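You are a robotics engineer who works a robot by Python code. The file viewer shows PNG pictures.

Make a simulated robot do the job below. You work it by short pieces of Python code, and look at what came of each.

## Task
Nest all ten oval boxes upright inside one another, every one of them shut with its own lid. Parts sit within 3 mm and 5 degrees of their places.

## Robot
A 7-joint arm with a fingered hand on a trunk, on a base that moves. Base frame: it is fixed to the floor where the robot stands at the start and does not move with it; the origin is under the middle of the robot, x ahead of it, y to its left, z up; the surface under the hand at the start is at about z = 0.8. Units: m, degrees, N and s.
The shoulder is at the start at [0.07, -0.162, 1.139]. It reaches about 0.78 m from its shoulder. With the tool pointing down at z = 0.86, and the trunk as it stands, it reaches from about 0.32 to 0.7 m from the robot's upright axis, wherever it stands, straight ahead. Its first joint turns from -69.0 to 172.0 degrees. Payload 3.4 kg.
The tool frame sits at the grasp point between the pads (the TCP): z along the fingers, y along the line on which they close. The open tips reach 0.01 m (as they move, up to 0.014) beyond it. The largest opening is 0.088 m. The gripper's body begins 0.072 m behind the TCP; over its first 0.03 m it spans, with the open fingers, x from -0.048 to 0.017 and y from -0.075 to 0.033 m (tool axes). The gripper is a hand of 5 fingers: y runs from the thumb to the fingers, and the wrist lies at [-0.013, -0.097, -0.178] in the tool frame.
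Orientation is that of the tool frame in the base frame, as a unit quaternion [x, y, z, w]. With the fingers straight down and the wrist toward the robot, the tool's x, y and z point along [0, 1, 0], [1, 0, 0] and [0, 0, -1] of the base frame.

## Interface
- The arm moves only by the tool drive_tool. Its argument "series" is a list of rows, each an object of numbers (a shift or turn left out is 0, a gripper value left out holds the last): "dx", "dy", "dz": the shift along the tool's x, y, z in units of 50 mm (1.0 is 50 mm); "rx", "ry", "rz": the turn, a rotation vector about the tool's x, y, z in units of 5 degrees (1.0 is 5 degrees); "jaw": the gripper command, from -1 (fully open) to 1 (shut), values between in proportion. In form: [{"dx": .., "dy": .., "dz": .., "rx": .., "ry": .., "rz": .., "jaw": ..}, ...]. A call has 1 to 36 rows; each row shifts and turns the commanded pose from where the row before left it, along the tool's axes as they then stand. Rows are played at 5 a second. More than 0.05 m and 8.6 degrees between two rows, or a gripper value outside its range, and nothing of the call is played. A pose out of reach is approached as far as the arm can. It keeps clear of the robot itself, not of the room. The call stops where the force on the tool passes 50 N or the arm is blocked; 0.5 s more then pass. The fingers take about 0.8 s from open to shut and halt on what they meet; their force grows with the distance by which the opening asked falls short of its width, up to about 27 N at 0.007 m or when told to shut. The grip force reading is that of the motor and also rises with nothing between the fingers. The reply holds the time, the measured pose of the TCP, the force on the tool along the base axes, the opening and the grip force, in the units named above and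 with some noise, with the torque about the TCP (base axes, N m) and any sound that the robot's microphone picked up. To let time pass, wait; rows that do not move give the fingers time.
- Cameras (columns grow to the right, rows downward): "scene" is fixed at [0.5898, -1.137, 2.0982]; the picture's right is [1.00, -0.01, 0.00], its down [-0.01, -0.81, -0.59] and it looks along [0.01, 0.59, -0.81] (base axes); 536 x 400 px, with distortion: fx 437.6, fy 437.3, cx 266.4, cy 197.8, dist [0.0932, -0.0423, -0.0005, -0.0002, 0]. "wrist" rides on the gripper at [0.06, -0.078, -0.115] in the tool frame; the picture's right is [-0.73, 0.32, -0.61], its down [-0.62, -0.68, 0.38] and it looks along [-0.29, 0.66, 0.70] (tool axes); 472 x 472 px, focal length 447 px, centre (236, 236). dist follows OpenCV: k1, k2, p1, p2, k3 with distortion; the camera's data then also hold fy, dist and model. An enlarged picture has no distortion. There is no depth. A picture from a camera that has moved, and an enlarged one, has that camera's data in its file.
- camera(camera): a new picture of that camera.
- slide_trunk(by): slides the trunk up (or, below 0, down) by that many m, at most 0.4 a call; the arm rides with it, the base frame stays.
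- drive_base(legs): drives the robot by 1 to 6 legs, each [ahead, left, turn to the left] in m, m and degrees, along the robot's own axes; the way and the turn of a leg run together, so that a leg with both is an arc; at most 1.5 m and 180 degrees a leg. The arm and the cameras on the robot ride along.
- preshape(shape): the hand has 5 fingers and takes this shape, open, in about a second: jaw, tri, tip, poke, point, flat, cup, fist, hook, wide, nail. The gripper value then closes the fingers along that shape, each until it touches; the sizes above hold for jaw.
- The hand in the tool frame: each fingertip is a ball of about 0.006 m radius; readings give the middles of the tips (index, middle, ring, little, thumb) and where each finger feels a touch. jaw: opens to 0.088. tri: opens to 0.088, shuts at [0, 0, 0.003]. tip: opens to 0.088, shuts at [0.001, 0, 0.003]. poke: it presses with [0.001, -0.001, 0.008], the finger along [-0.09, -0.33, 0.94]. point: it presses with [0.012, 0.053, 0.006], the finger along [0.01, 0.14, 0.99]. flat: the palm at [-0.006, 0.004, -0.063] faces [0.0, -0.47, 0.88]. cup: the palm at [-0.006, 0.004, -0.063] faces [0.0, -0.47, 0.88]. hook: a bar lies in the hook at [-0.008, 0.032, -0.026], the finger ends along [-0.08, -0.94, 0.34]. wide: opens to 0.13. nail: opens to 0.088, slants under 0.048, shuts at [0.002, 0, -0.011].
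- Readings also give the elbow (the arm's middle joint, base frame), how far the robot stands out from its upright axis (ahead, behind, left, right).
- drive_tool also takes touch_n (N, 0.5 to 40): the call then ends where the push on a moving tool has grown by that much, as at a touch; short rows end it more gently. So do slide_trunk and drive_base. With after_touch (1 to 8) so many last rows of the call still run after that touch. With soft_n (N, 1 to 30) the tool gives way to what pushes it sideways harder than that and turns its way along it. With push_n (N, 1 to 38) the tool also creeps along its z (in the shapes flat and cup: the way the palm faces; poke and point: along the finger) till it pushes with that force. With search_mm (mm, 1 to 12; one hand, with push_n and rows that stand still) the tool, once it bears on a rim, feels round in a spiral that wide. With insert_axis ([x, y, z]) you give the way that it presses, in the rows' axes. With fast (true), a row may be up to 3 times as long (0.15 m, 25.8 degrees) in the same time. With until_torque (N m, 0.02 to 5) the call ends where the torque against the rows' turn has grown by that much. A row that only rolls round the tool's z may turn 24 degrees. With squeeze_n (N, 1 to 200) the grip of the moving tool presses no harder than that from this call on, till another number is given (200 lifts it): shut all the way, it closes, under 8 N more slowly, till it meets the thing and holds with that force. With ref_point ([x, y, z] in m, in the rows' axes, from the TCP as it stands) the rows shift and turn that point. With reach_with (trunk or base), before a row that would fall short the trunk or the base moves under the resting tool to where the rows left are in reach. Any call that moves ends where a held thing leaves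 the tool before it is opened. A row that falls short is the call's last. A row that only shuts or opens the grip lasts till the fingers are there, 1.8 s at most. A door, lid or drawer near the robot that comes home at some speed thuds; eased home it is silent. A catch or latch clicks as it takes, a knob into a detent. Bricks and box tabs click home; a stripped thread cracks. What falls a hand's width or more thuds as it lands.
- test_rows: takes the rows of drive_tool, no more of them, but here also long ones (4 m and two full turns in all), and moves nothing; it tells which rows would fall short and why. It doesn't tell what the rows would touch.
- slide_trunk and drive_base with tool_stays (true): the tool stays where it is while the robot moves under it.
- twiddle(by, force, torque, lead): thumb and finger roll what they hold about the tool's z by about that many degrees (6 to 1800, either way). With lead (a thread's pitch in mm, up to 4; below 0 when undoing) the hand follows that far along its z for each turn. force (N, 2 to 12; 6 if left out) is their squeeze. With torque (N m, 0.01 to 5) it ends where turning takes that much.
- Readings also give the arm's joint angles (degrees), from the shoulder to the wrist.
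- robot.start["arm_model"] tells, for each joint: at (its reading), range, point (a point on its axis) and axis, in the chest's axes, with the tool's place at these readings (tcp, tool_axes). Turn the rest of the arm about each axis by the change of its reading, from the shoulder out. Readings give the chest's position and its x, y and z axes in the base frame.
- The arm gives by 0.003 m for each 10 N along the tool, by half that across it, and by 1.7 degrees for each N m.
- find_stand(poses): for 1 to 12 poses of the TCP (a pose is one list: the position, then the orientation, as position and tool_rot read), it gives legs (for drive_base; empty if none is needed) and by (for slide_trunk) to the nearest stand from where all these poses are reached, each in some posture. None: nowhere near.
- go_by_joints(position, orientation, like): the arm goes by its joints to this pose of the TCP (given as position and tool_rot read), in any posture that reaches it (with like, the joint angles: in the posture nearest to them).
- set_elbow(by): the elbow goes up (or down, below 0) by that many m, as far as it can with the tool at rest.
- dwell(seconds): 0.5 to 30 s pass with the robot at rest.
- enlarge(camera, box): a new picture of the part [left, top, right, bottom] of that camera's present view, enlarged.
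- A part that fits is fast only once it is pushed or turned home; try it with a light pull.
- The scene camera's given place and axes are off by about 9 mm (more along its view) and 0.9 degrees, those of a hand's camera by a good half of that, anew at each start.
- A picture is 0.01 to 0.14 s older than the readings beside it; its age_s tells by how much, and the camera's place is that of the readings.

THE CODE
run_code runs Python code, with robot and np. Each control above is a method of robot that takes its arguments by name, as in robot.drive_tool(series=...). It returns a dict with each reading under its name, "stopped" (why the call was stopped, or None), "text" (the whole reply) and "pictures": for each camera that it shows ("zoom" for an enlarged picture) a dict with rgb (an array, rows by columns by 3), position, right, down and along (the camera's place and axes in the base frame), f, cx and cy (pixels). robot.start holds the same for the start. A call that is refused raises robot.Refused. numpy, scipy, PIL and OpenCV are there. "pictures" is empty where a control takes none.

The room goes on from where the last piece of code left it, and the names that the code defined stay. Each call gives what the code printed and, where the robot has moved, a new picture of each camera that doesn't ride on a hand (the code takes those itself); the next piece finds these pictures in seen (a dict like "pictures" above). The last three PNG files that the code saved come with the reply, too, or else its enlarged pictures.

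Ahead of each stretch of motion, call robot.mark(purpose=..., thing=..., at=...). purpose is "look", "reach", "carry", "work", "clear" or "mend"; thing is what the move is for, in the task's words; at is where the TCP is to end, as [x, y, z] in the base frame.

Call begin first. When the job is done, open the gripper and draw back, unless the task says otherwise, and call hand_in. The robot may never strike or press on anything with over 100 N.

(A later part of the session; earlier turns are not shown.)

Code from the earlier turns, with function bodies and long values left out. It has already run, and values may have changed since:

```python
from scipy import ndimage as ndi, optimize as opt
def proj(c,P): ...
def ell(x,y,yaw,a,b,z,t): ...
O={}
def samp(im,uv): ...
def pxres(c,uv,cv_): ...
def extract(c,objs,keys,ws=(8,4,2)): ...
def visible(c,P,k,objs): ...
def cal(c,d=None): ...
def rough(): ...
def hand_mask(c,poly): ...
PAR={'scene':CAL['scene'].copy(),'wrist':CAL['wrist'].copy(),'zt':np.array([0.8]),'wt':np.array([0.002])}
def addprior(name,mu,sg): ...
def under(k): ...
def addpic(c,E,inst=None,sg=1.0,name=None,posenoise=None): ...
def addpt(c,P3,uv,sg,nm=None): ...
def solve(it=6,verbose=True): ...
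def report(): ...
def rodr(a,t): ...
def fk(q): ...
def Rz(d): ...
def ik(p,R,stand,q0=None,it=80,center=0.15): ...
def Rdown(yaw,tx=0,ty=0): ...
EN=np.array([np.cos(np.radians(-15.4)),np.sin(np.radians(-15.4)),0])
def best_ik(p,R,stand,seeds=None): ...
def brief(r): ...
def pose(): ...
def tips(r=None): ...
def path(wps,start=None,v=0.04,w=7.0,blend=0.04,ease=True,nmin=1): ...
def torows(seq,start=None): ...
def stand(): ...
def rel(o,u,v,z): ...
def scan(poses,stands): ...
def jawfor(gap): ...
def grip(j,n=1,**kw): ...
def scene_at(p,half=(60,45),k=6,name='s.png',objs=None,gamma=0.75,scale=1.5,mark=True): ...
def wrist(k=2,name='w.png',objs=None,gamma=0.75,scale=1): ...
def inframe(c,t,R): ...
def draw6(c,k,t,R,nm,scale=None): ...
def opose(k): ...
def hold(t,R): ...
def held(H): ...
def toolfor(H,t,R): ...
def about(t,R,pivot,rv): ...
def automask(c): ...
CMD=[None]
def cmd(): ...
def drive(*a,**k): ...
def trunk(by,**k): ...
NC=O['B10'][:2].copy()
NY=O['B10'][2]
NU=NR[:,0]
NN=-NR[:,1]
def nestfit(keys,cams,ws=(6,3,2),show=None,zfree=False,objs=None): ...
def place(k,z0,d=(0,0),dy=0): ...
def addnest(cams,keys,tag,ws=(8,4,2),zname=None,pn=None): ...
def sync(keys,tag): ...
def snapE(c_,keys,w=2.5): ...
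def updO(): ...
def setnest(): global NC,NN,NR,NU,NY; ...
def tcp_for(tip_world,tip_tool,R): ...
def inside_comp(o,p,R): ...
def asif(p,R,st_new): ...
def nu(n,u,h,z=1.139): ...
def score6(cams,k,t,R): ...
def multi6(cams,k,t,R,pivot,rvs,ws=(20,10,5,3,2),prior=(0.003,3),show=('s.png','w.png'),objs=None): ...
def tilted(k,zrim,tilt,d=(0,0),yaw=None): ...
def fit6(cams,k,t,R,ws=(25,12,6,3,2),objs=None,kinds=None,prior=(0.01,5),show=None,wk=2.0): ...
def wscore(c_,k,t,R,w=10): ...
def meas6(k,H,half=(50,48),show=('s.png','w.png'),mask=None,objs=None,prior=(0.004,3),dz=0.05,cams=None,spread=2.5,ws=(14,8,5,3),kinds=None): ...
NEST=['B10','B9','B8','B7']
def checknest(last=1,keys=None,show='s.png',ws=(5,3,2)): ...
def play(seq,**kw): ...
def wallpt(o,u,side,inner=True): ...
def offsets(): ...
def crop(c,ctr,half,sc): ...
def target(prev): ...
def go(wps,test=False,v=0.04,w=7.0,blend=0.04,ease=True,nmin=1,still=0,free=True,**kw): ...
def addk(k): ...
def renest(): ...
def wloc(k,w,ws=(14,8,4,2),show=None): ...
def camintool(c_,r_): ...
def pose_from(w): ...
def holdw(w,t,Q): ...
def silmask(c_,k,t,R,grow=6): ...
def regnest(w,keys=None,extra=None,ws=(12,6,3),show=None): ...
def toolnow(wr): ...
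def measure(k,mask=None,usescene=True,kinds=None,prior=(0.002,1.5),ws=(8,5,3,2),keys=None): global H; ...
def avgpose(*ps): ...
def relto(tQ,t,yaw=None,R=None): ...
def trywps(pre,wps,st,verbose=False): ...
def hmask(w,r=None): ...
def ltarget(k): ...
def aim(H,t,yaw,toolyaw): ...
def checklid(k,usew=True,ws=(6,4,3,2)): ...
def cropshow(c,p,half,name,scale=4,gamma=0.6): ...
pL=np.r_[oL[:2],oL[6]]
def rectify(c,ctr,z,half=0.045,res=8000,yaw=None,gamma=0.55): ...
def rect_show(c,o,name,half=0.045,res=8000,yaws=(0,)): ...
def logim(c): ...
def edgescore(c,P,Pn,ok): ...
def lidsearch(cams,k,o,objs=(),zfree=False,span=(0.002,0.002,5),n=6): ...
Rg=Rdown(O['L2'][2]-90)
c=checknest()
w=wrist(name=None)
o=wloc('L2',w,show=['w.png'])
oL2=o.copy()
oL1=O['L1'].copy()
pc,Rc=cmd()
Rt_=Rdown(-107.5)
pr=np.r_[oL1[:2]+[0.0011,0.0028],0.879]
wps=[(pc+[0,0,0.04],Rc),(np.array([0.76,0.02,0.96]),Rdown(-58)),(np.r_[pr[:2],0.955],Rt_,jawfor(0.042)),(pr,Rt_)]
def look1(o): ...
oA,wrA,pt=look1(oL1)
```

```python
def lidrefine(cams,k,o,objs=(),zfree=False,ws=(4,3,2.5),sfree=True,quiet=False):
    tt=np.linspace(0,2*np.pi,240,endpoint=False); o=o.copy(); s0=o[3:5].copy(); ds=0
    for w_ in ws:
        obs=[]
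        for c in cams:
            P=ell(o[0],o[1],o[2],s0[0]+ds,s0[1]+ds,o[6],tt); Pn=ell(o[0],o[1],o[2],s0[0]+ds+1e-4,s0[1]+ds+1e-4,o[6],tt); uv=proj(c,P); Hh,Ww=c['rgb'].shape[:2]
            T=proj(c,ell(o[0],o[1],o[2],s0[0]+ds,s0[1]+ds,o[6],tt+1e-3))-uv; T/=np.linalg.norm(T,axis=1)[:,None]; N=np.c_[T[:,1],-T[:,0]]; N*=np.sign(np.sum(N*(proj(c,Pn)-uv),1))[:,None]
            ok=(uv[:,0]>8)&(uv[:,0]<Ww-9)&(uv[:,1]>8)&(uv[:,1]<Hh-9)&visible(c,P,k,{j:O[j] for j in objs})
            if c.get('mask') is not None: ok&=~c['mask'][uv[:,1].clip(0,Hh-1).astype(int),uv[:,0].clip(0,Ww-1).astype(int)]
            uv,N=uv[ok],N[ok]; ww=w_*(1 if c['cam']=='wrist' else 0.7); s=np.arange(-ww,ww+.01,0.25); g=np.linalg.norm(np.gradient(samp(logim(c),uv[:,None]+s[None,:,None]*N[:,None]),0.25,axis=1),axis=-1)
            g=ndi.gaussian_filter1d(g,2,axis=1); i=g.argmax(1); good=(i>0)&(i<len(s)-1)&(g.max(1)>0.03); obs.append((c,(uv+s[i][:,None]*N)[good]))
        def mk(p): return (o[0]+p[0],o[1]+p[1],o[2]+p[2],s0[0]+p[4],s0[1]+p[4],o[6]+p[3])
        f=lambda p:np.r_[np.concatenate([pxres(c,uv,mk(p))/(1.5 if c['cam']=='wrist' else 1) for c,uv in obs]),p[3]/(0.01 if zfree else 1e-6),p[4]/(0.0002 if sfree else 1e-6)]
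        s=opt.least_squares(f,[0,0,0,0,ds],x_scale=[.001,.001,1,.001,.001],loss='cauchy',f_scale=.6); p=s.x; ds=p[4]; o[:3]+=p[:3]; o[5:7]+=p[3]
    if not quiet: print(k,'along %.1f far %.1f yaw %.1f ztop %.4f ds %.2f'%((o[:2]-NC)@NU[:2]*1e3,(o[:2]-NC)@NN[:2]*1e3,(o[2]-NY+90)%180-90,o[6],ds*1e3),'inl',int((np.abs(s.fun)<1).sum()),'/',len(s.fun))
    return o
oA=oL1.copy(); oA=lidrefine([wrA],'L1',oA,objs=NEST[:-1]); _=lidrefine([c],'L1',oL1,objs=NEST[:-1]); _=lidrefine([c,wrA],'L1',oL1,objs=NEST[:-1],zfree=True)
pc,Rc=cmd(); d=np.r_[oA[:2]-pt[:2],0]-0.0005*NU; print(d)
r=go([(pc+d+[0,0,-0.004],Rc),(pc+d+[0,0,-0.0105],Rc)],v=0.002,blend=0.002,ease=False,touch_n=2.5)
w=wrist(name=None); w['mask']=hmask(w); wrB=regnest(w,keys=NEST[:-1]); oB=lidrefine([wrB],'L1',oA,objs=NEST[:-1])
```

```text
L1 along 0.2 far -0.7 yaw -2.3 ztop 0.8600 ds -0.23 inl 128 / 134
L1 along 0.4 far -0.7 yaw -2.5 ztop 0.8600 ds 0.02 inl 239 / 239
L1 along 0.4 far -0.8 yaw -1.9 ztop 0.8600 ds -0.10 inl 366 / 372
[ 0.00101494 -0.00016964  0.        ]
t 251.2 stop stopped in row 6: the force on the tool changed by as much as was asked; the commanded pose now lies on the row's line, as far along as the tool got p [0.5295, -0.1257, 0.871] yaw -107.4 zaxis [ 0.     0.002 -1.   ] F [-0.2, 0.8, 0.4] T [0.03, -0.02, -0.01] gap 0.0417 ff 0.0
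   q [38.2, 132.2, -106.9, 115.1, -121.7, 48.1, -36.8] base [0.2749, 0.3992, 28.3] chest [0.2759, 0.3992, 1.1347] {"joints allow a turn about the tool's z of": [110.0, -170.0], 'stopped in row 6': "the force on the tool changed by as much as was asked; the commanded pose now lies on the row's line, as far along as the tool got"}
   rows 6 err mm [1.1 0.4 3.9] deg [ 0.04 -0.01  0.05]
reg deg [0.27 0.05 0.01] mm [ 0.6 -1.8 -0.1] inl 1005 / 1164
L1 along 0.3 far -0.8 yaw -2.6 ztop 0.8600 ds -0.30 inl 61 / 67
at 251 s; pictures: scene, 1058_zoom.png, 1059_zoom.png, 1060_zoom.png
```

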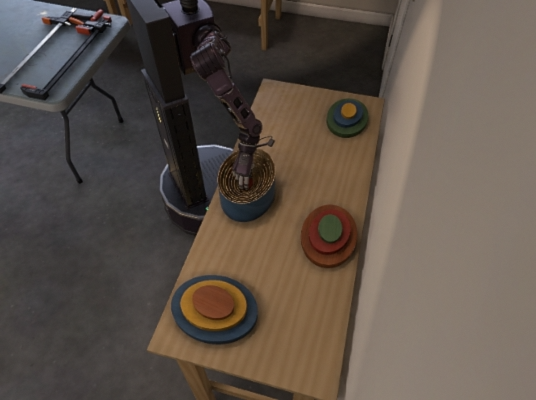

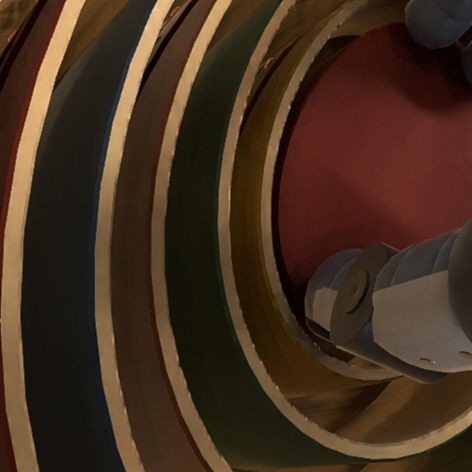

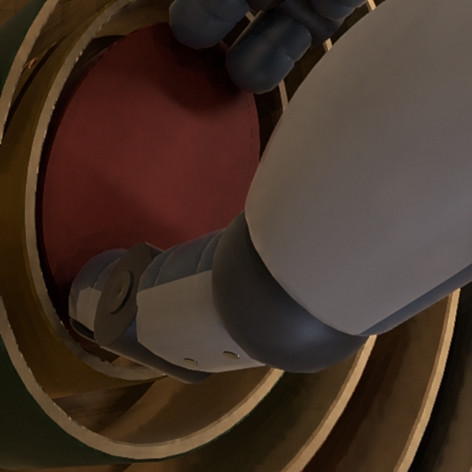

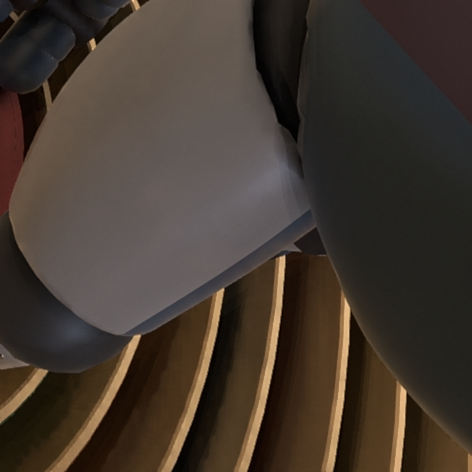

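```python
r=robot.drive_tool(series=[dict(dz=0.0026/0.05),dict(dz=0),dict(dz=0)]+[dict(rz=-5.5/5/3)]*3+[dict(dz=0)]*2); brief(r); CMD[0]=None
w=wrist(name=None); w['mask']=hmask(w); wrC=regnest(w,keys=NEST[:-1]); oC=lidsearch([wrC],'L1',oB+[0,0,2,0,0,0,0],objs=NEST[:-1],n=2); oC=lidrefine([wrC],'L1',oC,objs=NEST[:-1]); rect_show(wrC,oC,'w.png',res=11000,yaws=(oC[2]-NY,))
```

```text
t 252.9 stop None p [0.5299, -0.1266, 0.8697] yaw -102.3 zaxis [-0.002 -0.004 -1.   ] F [0.0, 0.3, 5.0] T [-0.02, 0.03, -0.03] gap 0.0417 ff 0.1
   q [38.7, 132.9, -108.5, 115.9, -126.8, 45.9, -37.4] base [0.2749, 0.3992, 28.3] chest [0.2757, 0.4004, 1.1348] {'mean force': [0.26, 0.08, 5.4], 'touch': [[0.006, 0.0287, 0.0101], [-0.0088, 0.025, 0.0097], None, None, [0.0024, -0.0314, 0.0104]], "joints allow a turn about the tool's z of": [120.0, -160.0]}
reg deg [0.3  0.1  0.01] mm [-0.8 -3.3 -0.6] inl 940 / 1135
L1 score 28.0/63 along 0.6 far -1.0 yaw 0.9 ztop 0.8600
L1 score 28.0/63 along 0.6 far -1.0 yaw 0.9 ztop 0.8600
L1 along 0.6 far -0.7 yaw 0.5 ztop 0.8600 ds -0.21 inl 80 / 84
at 253 s; pictures: scene, w.png
```

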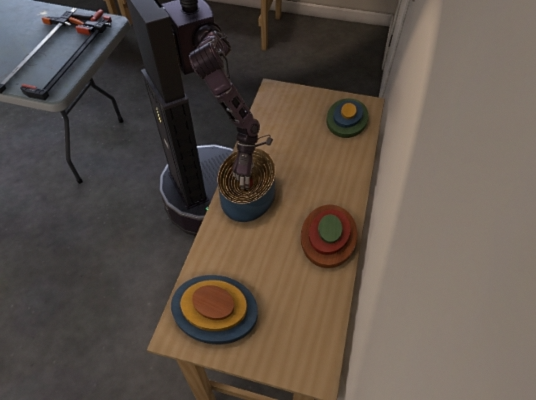

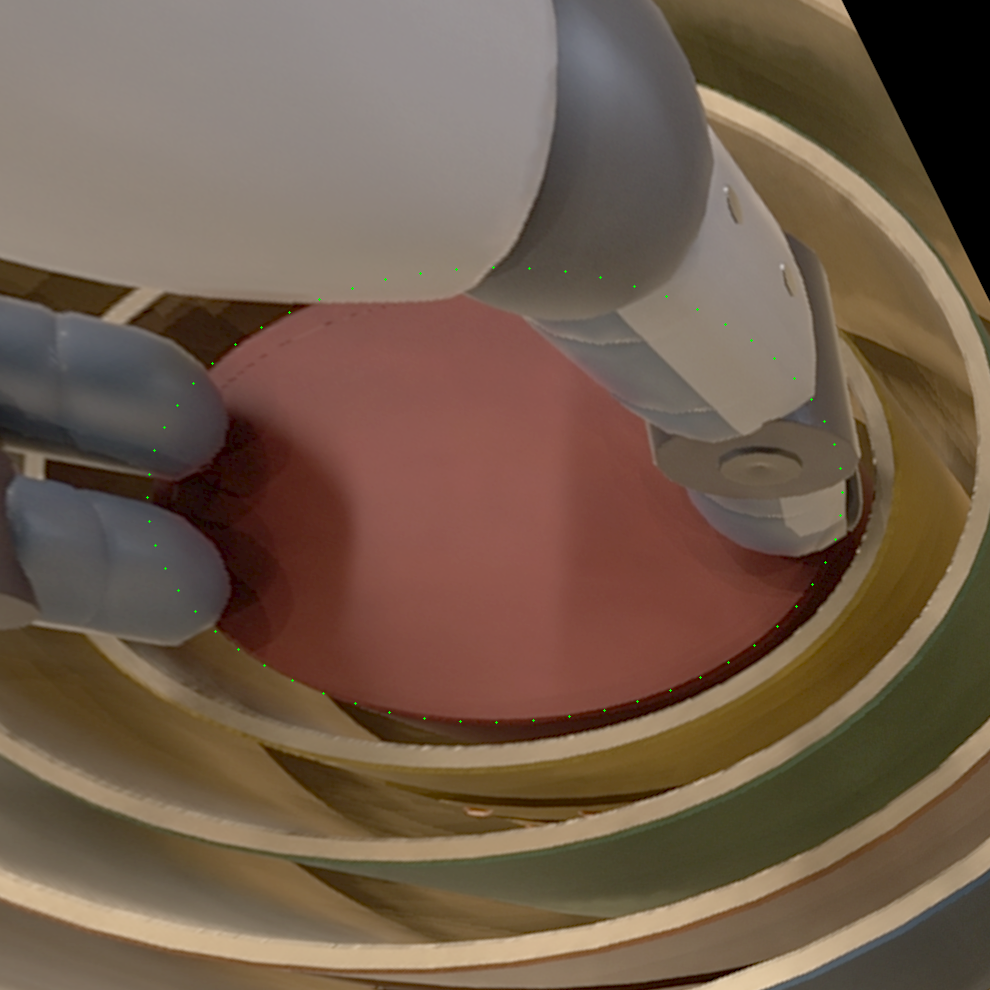

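```python
r=robot.drive_tool(series=[dict(dz=-0.004/0.05),dict(dz=-0.008/0.05),dict(dz=0),dict(dz=0)]); brief(r); CMD[0]=None
w=wrist(name=None); w['mask']=hmask(w); wrD=regnest(w,keys=NEST[:-1]); oD=lidrefine([wrD],'L1',oC,objs=NEST[:-1],ws=(6,4,3,2.5)); rect_show(wrD,oD,'w.png',res=11000,yaws=(oD[2]-NY,))
```

```text
t 253.9 stop None p [0.5305, -0.1268, 0.8802] yaw -102.2 zaxis [ 0. -0. -1.] F [-1.0, 0.4, 0.4] T [0.0, -0.01, -0.02] gap 0.0422 ff 0.1
   q [37.3, 134.4, -106.8, 116.7, -125.0, 45.5, -39.1] base [0.2749, 0.3992, 28.3] chest [0.2759, 0.3989, 1.134] {'mean force': [-0.03, -0.01, 0.15], "joints allow a turn about the tool's z of": [110.0, -60.0]}
reg deg [ 0.21  0.08 -0.01] mm [-0.9 -2.4 -1. ] inl 1028 / 1187
L1 along -0.1 far -0.7 yaw 0.4 ztop 0.8600 ds -0.27 inl 134 / 138
at 254 s; pictures: scene, w.png
```

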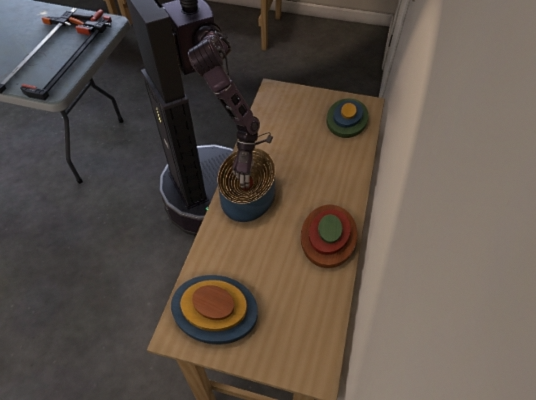

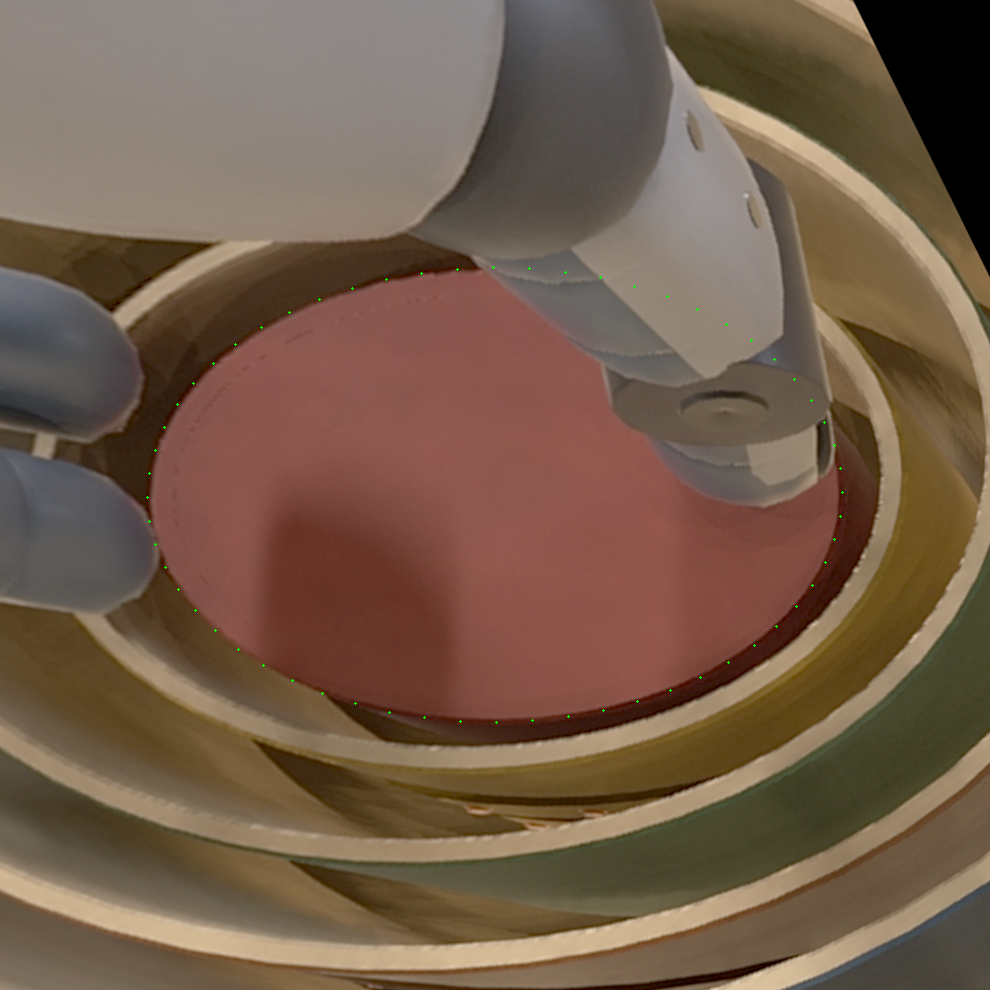

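```python
O['L1']=oD
robot.mark(purpose='reach',thing='yellow lid 2',at=[float(x) for x in pL])
pc,Rc=cmd(); Rg=Rdown(oL2[2]-90); pL=np.r_[oL2[:2],oL2[6]]
wps=[(pc+[0,0,0.075],Rc),(np.array([0.76,0.02,0.96]),Rdown(-58),jawfor(0.07)),(pL+[0,0,0.07],Rg,jawfor(0.074)),(pL+[0,0,0.016],Rg)]
r=go(wps,v=0.04,w=7.5,blend=0.03,still=2)
c=checknest(); offsets()
w=wrist(name=None); w['mask']=hmask(w)
o=wloc('L2',w,show=['w.png']); print(o)
```

```text
t 258.9 stop None p [0.9437, 0.2721, 0.8706] yaw -12.0 zaxis [-0.003  0.003 -1.   ] F [0.0, -0.1, 0.0] T [-0.02, -0.03, 0.02] gap 0.0743 ff 0.1
   q [-57.4, 125.4, 19.0, 91.5, -119.8, 38.9, -83.7] base [0.2749, 0.3992, 28.3] chest [0.278, 0.4003, 1.1363] {'mean force': [0.42, -0.16, -0.01], "joints allow a turn about the tool's z of": [50.0, -30.0]}
   rows 22 err mm [-1.6  4.   0.1] deg [0.18 0.14 0.38]
B10 along -0.0 far 0.0 mm yaw 0.0 ztop 0.9141 inl 361 / 361
B9 along -1.3 far -0.6 mm yaw -0.3 ztop 0.9077 inl 361 / 361
B8 along -0.0 far 0.1 mm yaw -3.1 ztop 0.9013 inl 361 / 361
B7 along 0.4 far -1.8 mm yaw -2.8 ztop 0.8949 inl 361 / 361
B6 along -0.3 far -0.6 mm yaw -2.2 ztop 0.8885 inl 361 / 361
B5 along 0.4 far -1.7 mm yaw -0.9 ztop 0.8822 inl 361 / 361
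B4 along 0.1 far -0.7 mm yaw -2.2 ztop 0.8758 inl 361 / 361
B3 along -1.3 far -1.1 mm yaw 1.2 ztop 0.8694 inl 361 / 361
B2 along -1.1 far -1.1 mm yaw 1.1 ztop 0.8629 inl 361 / 361
L1 along 0.2 far -0.8 mm yaw 0.3 ztop 0.8600 inl 177 / 177
B10 abs -0.0 0.0 yaw 0.0
B9 abs -1.3 -0.6 yaw -0.3  rel -1.3 -0.7 |1.4| yaw -0.3
B8 abs -0.0 0.1 yaw -3.1  rel 1.3 0.8 |1.5| yaw -2.9
B7 abs 0.4 -1.8 yaw -2.8  rel 0.5 -1.9 |2.0| yaw 0.4
B6 abs -0.3 -0.6 yaw -2.2  rel -0.8 1.2 |1.4| yaw 0.6
B5 abs 0.4 -1.7 yaw -0.9  rel 0.7 -1.1 |1.3| yaw 1.3
B4 abs 0.1 -0.7 yaw -2.2  rel -0.3 1.0 |1.1| yaw -1.3
B3 abs -1.3 -1.1 yaw 1.2  rel -1.4 -0.4 |1.4| yaw 3.4
B2 abs -1.1 -1.1 yaw 1.1  rel 0.2 -0.0 |0.2| yaw -0.1
L1 abs 0.2 -0.8 yaw 0.3  rel 1.2 0.3 |1.3| yaw -0.8
fit L2 t [0.9463 0.2684 0.8409] yaw 77.7 up [ 0.007 -0.004  1.   ] tilt 0.4 inl 111 / 137 cam gap [ 0. -0.  0.]
[9.46332180e-01 2.68426911e-01 7.76964131e+01 4.32624616e-02
 3.00523041e-02 8.40947919e-01 8.54339500e-01]
at 259 s; pictures: scene, s.png, w.png
```

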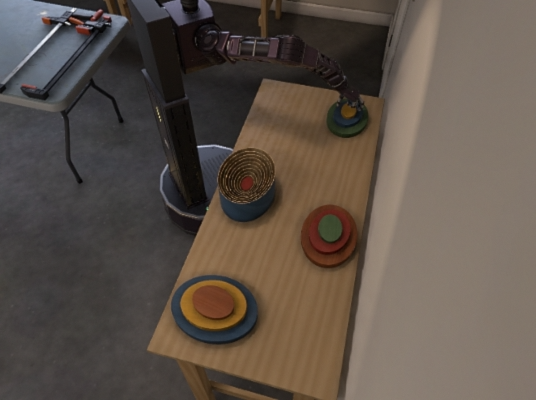

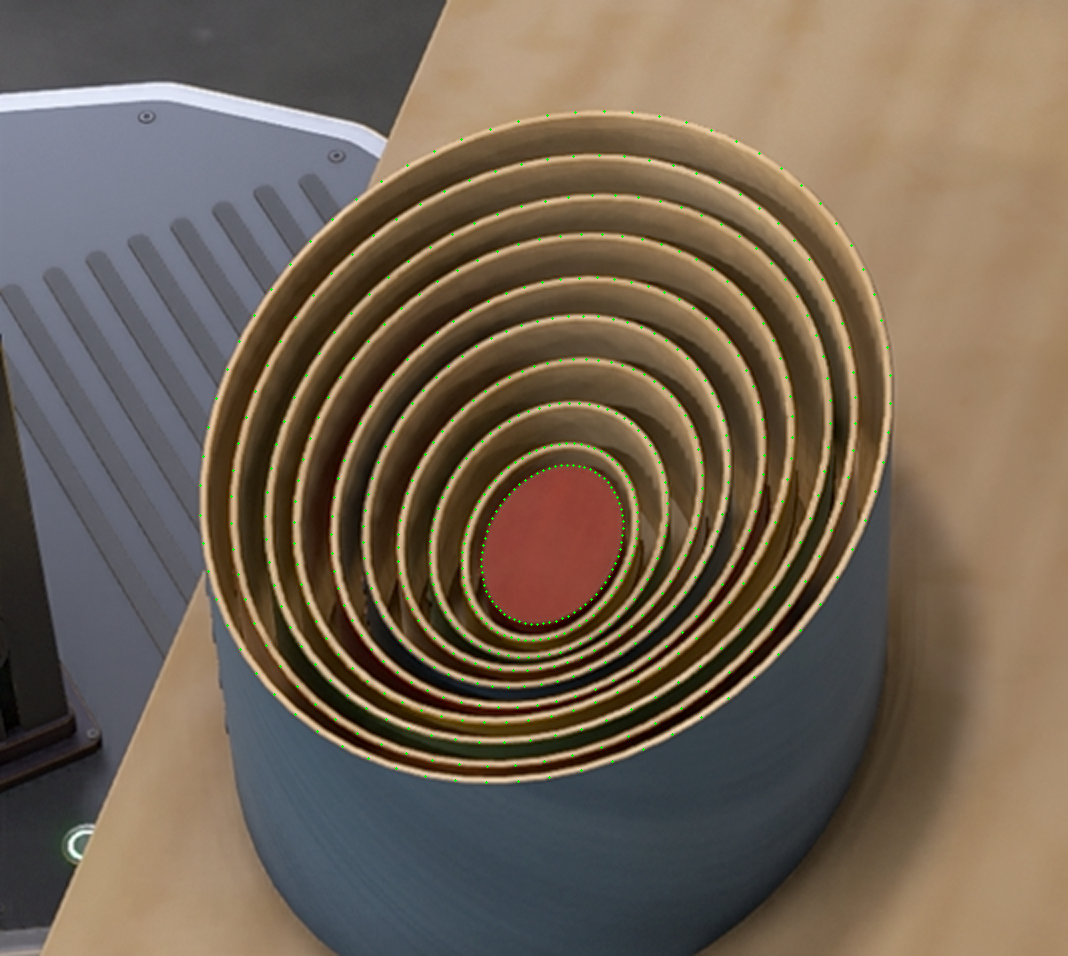

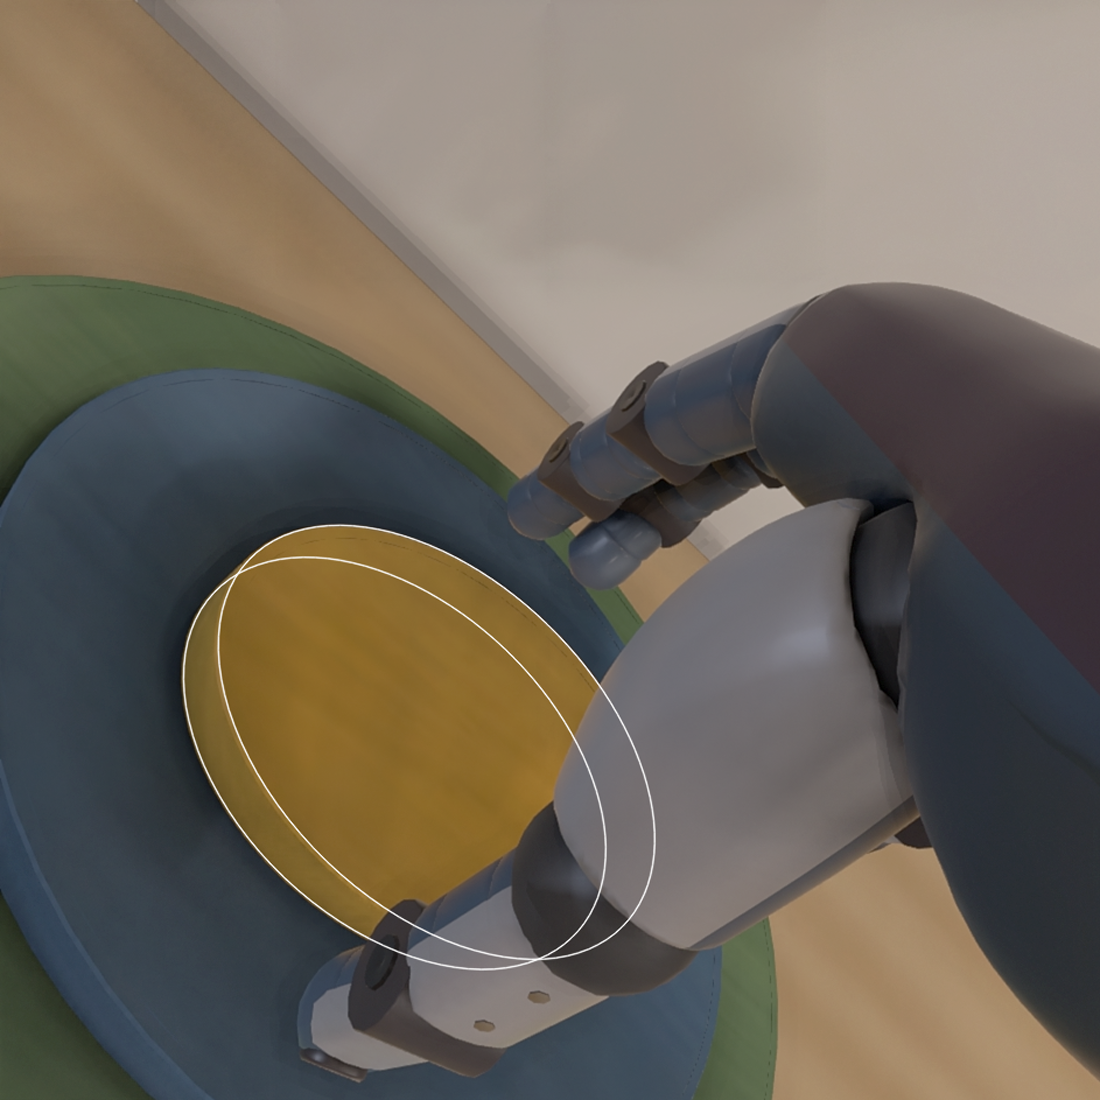

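```python
def wloc2(k,o,w,**kw):
    O[k+'t']=o; PAR['s'+k+'t']=PAR['s'+k]
    try: return wloc(k+'t',w,**kw)
    finally: del O[k+'t']; del PAR['s'+k+'t']
Rg=Rdown(o[2]-90)
r=go([(np.r_[o[:2]+Rg[:2,1]*0.0003,o[6]-0.0008],Rg,jawfor(0.068))],v=0.012,still=2)
p,R=pose(); print('off',np.round(R.T@(np.r_[o[:2],o[6]]-p)*1e3,1))
grip(1,squeeze_n=5)
w=wrist(name=None); w['mask']=hmask(w); HM=w['mask']
o2=wloc2('L2',o,w,ws=(10,6,3,2),show=['w.png']); print(o2)
H=holdw(w,np.r_[o2[:2],o2[5]],Rz(o2[2])); print(H)
```

```text
t 260.2 stop None p [0.9461, 0.2689, 0.8533] yaw -12.0 zaxis [-0.003  0.003 -1.   ] F [-0.3, -0.3, -0.2] T [-0.02, -0.02, 0.0] gap 0.0686 ff 0.0
   q [-61.1, 125.8, 19.7, 89.6, -121.8, 37.0, -81.6] base [0.2749, 0.3992, 28.3] chest [0.278, 0.4003, 1.1363] {'mean force': [-0.14, 0.12, -0.15], "joints allow a turn about the tool's z of": [40.0, -30.0]}
   rows 6 err mm [-0.5  0.5 -0.2] deg [0.18 0.14 0.29]
off [-0.4  0.3 -1. ]
t 261.4 stop None p [0.946, 0.2688, 0.8533] yaw -12.0 zaxis [-0.003  0.003 -1.   ] F [-0.5, 0.2, 0.1] T [0.0, -0.02, 0.03] gap 0.056 ff 5.2
   q [-61.1, 125.8, 19.7, 89.6, -121.8, 37.1, -81.6] base [0.2749, 0.3992, 28.3] chest [0.278, 0.4003, 1.1363] {'mean force': [-0.16, 0.02, -0.05], 'touch': [[0.0068, 0.0286, 0.0032], [-0.0064, 0.0296, 0.0028], None, None, [-0.0006, -0.0301, 0.002]], "joints allow a turn about the tool's z of": [40.0, -30.0]}
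   tips [[0.0073, 0.0339, 0.0026], [-0.0071, 0.0333, 0.0028], [-0.0216, -0.0064, -0.0478], [-0.0304, -0.0054, -0.0532], [-0.0003, -0.0348, 0.0024]]
fit L2t t [0.9447 0.2684 0.8422] yaw 77.6 up [ 0.005 -0.007  1.   ] tilt 0.5 inl 77 / 107 cam gap [-0. -0.  0.]
[9.44723531e-01 2.68400959e-01 7.75542438e+01 4.32624616e-02
 3.00523041e-02 8.42156181e-01 8.55547763e-01]
(array([ 0.00092056, -0.00071567,  0.01036646]), array([[ 0.9999723 ,  0.00678436,  0.00306031],
       [ 0.0067922 , -0.99997366, -0.00255689],
       [ 0.00304288,  0.0025776 , -0.99999205]]))
at 261 s; pictures: scene, w.png
```

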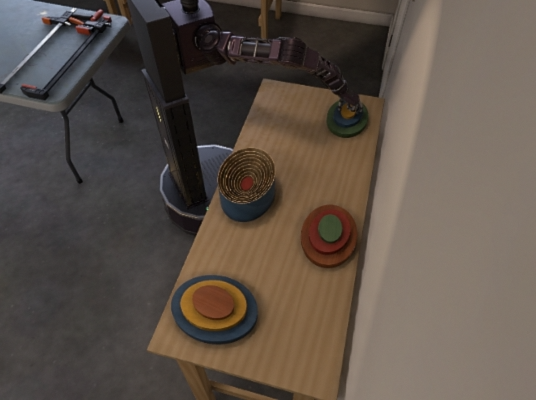

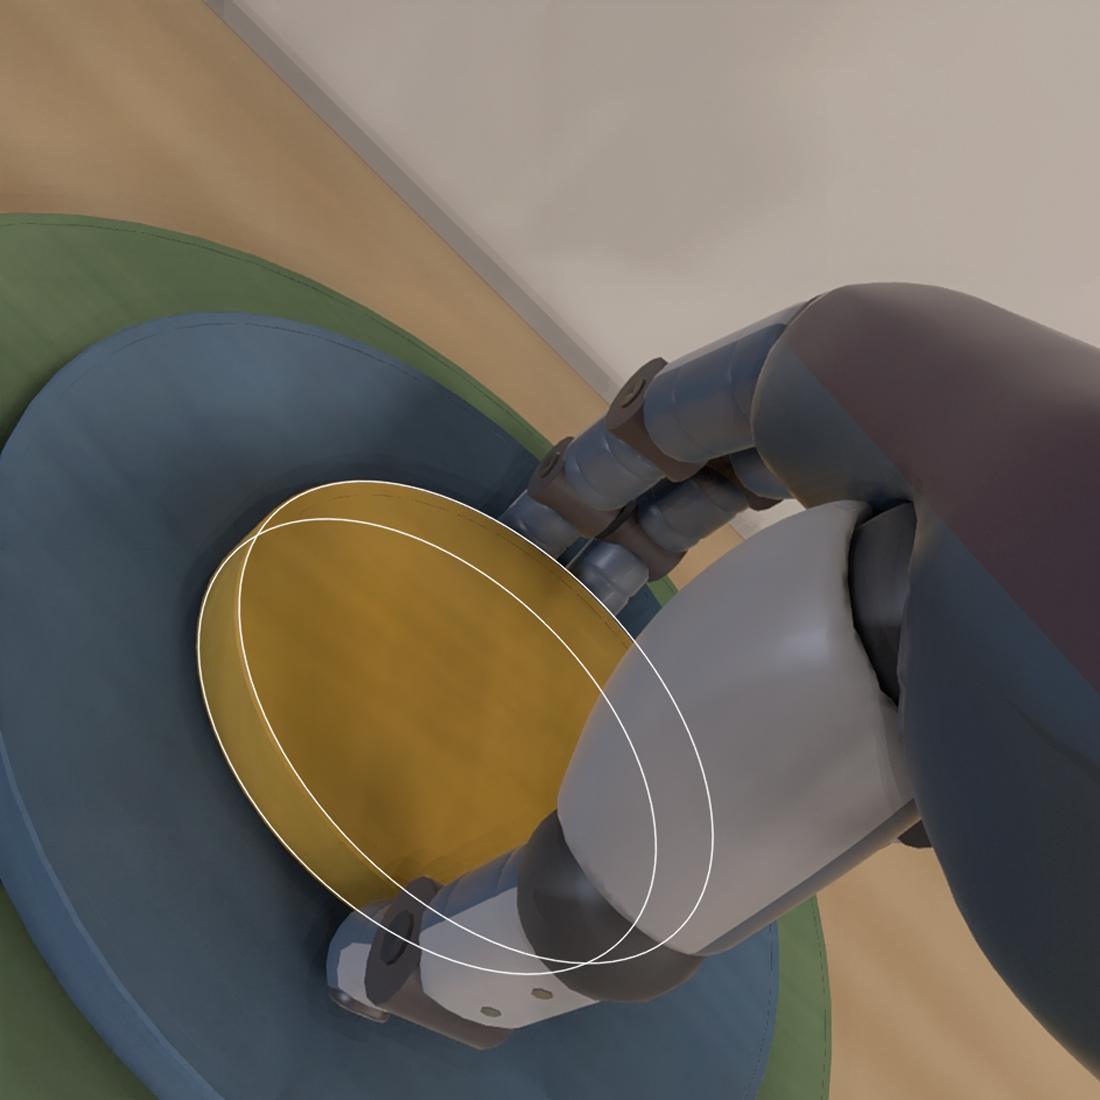

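```python
H=(np.array([0.0004,-0.0004,0.0114]),H[1])
pc,Rc=cmd(); oL3=O['L3']; p3=np.r_[oL3[:2],oL3[6]]; R3=Rdown(oL3[2]-90); Rn=Rdown(-14)
wps=[(np.r_[NC,0.955],Rn),(np.r_[NC,0.882],Rn),(np.r_[NC,0.955],Rn),(p3+[0,0,0.08],R3),(p3,R3),(p3+[0,0,0.08],R3),(np.r_[NC,0.955],Rn),(np.r_[NC,0.888],Rn)]
for n in(0.06,0.10,0.14,0.17):
  for u in(0.0,0.08,0.16):
    for h in(10,25,40):
        st=np.array(nu(n,u,h)[:3]); k_,t_=trywps([(pc+[0,0,0.07],Rc)],wps,st)
        if t_.startswith('every'): print(n,u,h,np.round(st,3),k_)
```

```text
at 261 s; pictures: scene
```

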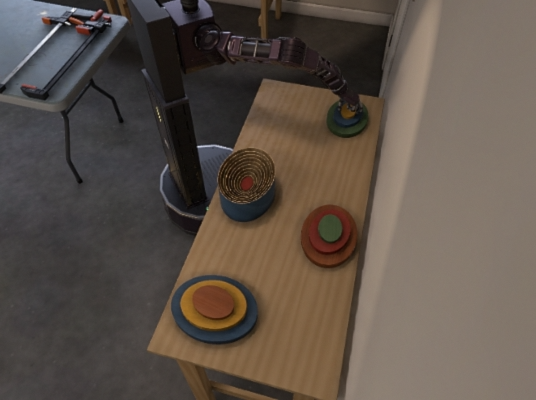

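```python
wps=[(np.r_[NC,0.955],Rn),(np.r_[NC,0.882],Rn),(np.r_[NC,0.955],Rn)]
for st in [(0.03,0.03,20),(-0.03,0.03,20),(-0.05,0.0,25),(-0.08,-0.05,25),(-0.05,0.05,10),(-0.05,-0.1,25),(0.0,-0.1,30)]:
    st=np.array(st); print(st,np.round(asif(*wps[0],st)[0],3),trywps([(pc+[0,0,0.07],Rc)],wps,st))
wps=[(p3+[0,0,0.08],R3),(p3,R3),(p3+[0,0,0.08],R3)]
for st in [(0.14,-0.15,25),(0.12,-0.2,25),(0.15,-0.1,20),(0.1,-0.25,25)]:
    st=np.array(st); print(st,round(EN[:2]@st[:2],3),np.round(asif(*wps[0],st)[0],3),trywps([(pc+[0,0,0.07],Rc)],wps,st))
```

```text
[ 0.03  0.03 20.  ] [0.794 0.314 0.955] (9, 'every row is in reach')
[-0.03  0.03 20.  ] [0.853 0.323 0.955] (7, 'every row is in reach')
[-0.05  0.   25.  ] [0.862 0.304 0.955] (7, 'every row is in reach')
[-0.08 -0.05 25.  ] [0.89  0.356 0.955] (7, 'every row is in reach')
[-0.05  0.05 10.  ] [0.883 0.411 0.955] (8, 'every row is in reach')
[-0.05 -0.1  25.  ] [0.857 0.404 0.955] (9, 'every row is in reach')
[ 0.  -0.1 30. ] [0.805 0.355 0.955] (9, 'every row is in reach')
[ 0.14 -0.15 25.  ] 0.175 [0.96  0.267 0.939] (6, 'every row is in reach')
[ 0.12 -0.2  25.  ] 0.169 [0.978 0.318 0.939] (7, 'every row is in reach')
[ 0.15 -0.1  20.  ] 0.171 [0.967 0.276 0.939] (7, 'every row is in reach')
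[ 0.1  -0.25 25.  ] 0.163 [0.995 0.369 0.939] (8, 'would fall short: row 6 (row 6: joint 1, 2 at its end (1 is at the shoulder); short by 0.01 m and 0.0 degrees; another posture of the arm reaches the last pose; with reach_with the robot looks for a place from which the rows are i')
at 261 s; pictures: scene
```

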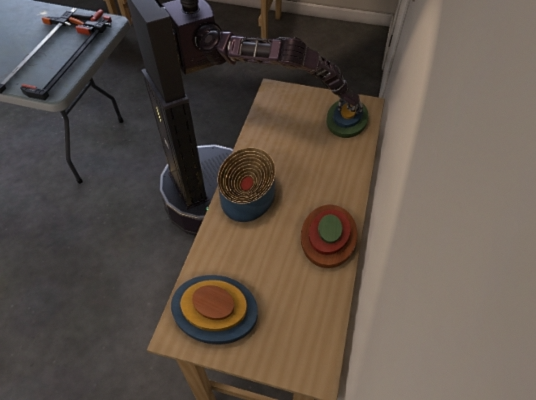

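```python
stN=np.array([-0.01,0.0,26.])
b=O['B2']; Ct=b[:2]*0.8+NC*0.2; Yt=NY-0.5; Zt=b[6]+0.0034-PAR['sL2'][2]
pT,RT=aim(H,np.r_[Ct,0.94],Yt,-14)
print(trywps([(pc+[0,0,0.07],Rc)],[(pT,RT),(pT-[0,0,0.07],RT)],stN))
p1,R1=asif(pT,RT,stN)
robot.mark(purpose='carry',thing='yellow lid 2',at=[float(Ct[0]),float(Ct[1]),0.884])
r=go([(pc+[0,0,0.05],Rc),(p1,R1)],v=0.04)
r=drive(*stN)
pT,RT=aim(H,np.r_[Ct,0.888],Yt,-14)
r=go([(pT,RT)],v=0.025,still=2)
M=measure('L2',mask=HM)
```

```text
(6, 'every row is in reach')
t 263.3 stop None p [0.818, 0.2907, 0.9498] yaw -12.0 zaxis [ 0.     0.003 -1.   ] F [0.6, 0.1, -0.4] T [-0.01, -0.04, -0.02] gap 0.0553 ff 4.9
   q [-25.8, 115.6, 9.5, 127.5, -123.3, 64.1, -76.7] base [0.2749, 0.3992, 28.3] chest [0.2775, 0.4002, 1.1367] {'touch': [[0.0072, 0.0286, 0.0039], [-0.0071, 0.0274, 0.0045], None, None, [0.0002, -0.0307, 0.0021]], "joints allow a turn about the tool's z of": [90.0, -50.0]}
   rows 7 err mm [-2.  -0.4 -1.6] deg [-0.04 -0.12 -0.09]
t 266.4 stop None p [0.5262, -0.1292, 0.9514] yaw -14.1 zaxis [-0.    -0.003 -1.   ] F [-0.3, -0.2, 0.2] T [0.0, 0.0, 0.0] gap 0.0553 ff 4.7
   q [-26.2, 116.0, 9.7, 127.6, -123.3, 64.3, -76.5] base [-0.0152, -0.0001, 26.1] chest [-0.0103, -0.0017, 1.1364] {'touch': [[0.0067, 0.0295, 0.003], [-0.0075, 0.0275, 0.0046], None, None, [0.0, -0.0308, 0.0026]]}
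t 267.8 stop None p [0.5288, -0.1308, 0.8978] yaw -14.2 zaxis [-0.002  0.006 -1.   ] F [0.8, 0.2, 0.3] T [-0.03, -0.01, -0.03] gap 0.0553 ff 4.6
   q [-38.7, 115.5, 12.0, 125.7, -133.2, 61.0, -68.8] base [-0.0153, -0.0001, 26.1] chest [-0.0108, -0.0022, 1.1364] {'mean force': [0.11, -0.42, -0.36], 'touch': [[0.0067, 0.0295, 0.0034], [-0.007, 0.0277, 0.003], None, None, [-0.0005, -0.0305, 0.0017]], "joints allow a turn about the tool's z of": [110.0, -150.0]}
   rows 7 err mm [ 1.4 -1.  -1.6] deg [ 0.14  0.02 -0.1 ]
reg deg [ 0.03 -0.05 -0.01] mm [ 0.5 -1.6  0.9] inl 875 / 1023
fit L2 t [ 0.5282 -0.131   0.8857] yaw 74.1 up [-0.014 -0.011  1.   ] tilt 1.0 inl 108 / 110 cam gap [0. 0. 0.]
fit L2 t [ 0.527  -0.1306  0.8873] yaw 74.5 up [-0.006 -0.01   1.   ] tilt 0.7 inl 258 / 286 cam gap [ 0.3 -0.2 -0.1]
held bottom/top along,far [-2.4  1.6 -2.4  1.6] z 0.8857 dyaw 0.1
wrist bottom/top along,far [-1.5  1.5 -1.6  1.4] z 0.8857 dyaw -1.4
both bottom/top along,far [-1.3  0.3 -1.5  0.2] z 0.8873 dyaw -1.0
true tool [ 0.5283 -0.1325  0.8971]
at 268 s; pictures: scene, s.png, w.png
```

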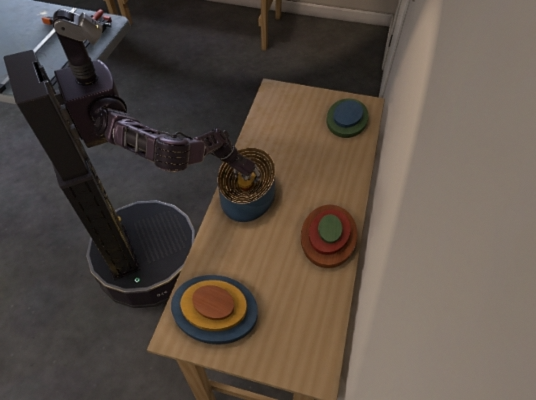

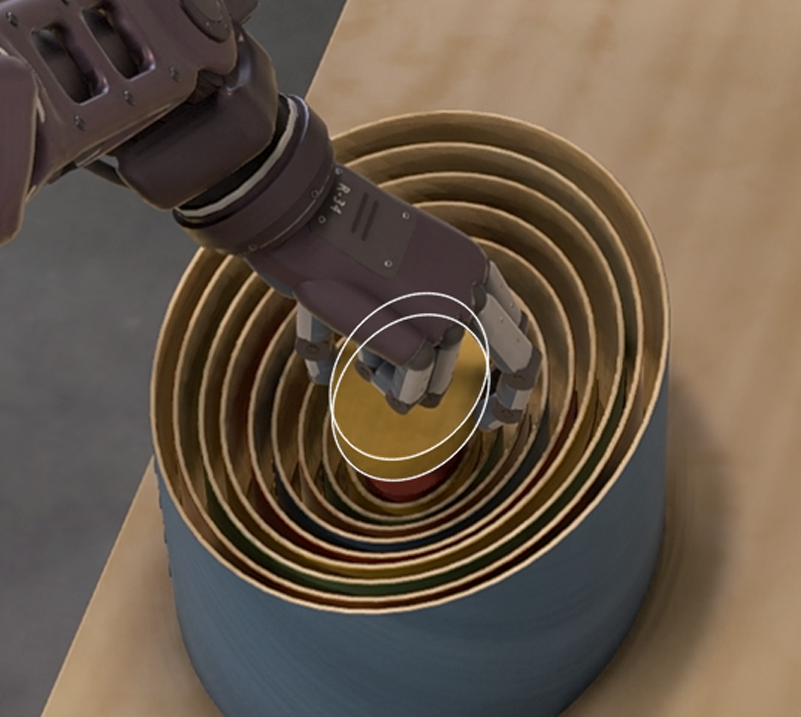

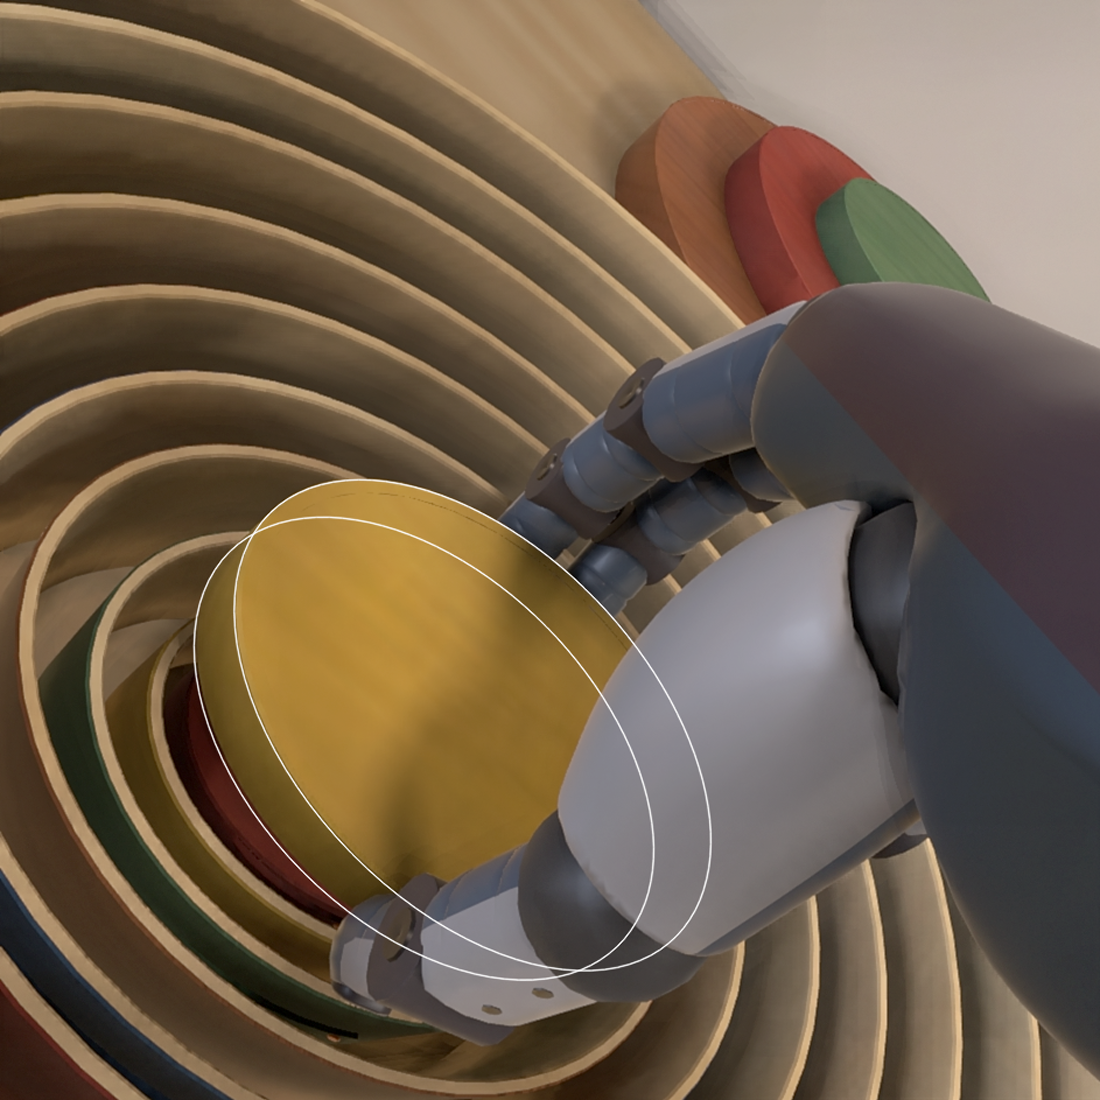

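```python
t0=avgpose(M[1],M[2],M[2]); t0=(t0[0],Rz(-0.6)@M[0][1])
pT,RT=relto(t0,np.r_[Ct,t0[0][2]-(0.8971-0.8838)])
r=go([(pT,RT)],v=0.012,still=2)
M=measure('L2',mask=HM)
```

```text
t 269.2 stop None p [0.5279, -0.1287, 0.8845] yaw -13.6 zaxis [-0.003 -0.002 -1.   ] F [0.7, 0.5, -0.6] T [0.03, 0.01, 0.0] gap 0.0553 ff 5.0
   q [-42.6, 116.2, 13.1, 125.1, -135.7, 60.4, -66.7] base [-0.0153, -0.0001, 26.1] chest [-0.0108, -0.0022, 1.1364] {'mean force': [0.04, 0.21, -0.06], 'touch': [[0.0069, 0.0291, 0.0025], [-0.0067, 0.0279, 0.0029], None, None, [-0.0002, -0.0308, 0.002]], "joints allow a turn about the tool's z of": [120.0, -150.0]}
   rows 6 err mm [-0.1  0.2 -0.6] deg [-0.22  0.07  0.02]
reg deg [-0.01  0.1   0.01] mm [-0.6 -1.6 -0.9] inl 709 / 895
fit L2 t [ 0.5276 -0.1302  0.8726] yaw 74.4 up [-0.014  0.005  1.   ] tilt 0.9 inl 104 / 107 cam gap [ 0.  0. -0.]
fit L2 t [ 0.5263 -0.1296  0.8746] yaw 74.7 up [-0.002  0.007  1.   ] tilt 0.4 inl 257 / 289 cam gap [ 0.2 -0.2 -0.1]
held bottom/top along,far [-1.7  0.7 -1.7  0.7] z 0.8728 dyaw 0.5
wrist bottom/top along,far [-0.8  0.7 -0.7  0.5] z 0.8726 dyaw -1.1
both bottom/top along,far [-0.5 -0.7 -0.4 -0.8] z 0.8746 dyaw -0.8
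true tool [ 0.5276 -0.1316  0.8842]
at 269 s; pictures: scene, s.png, w.png
```

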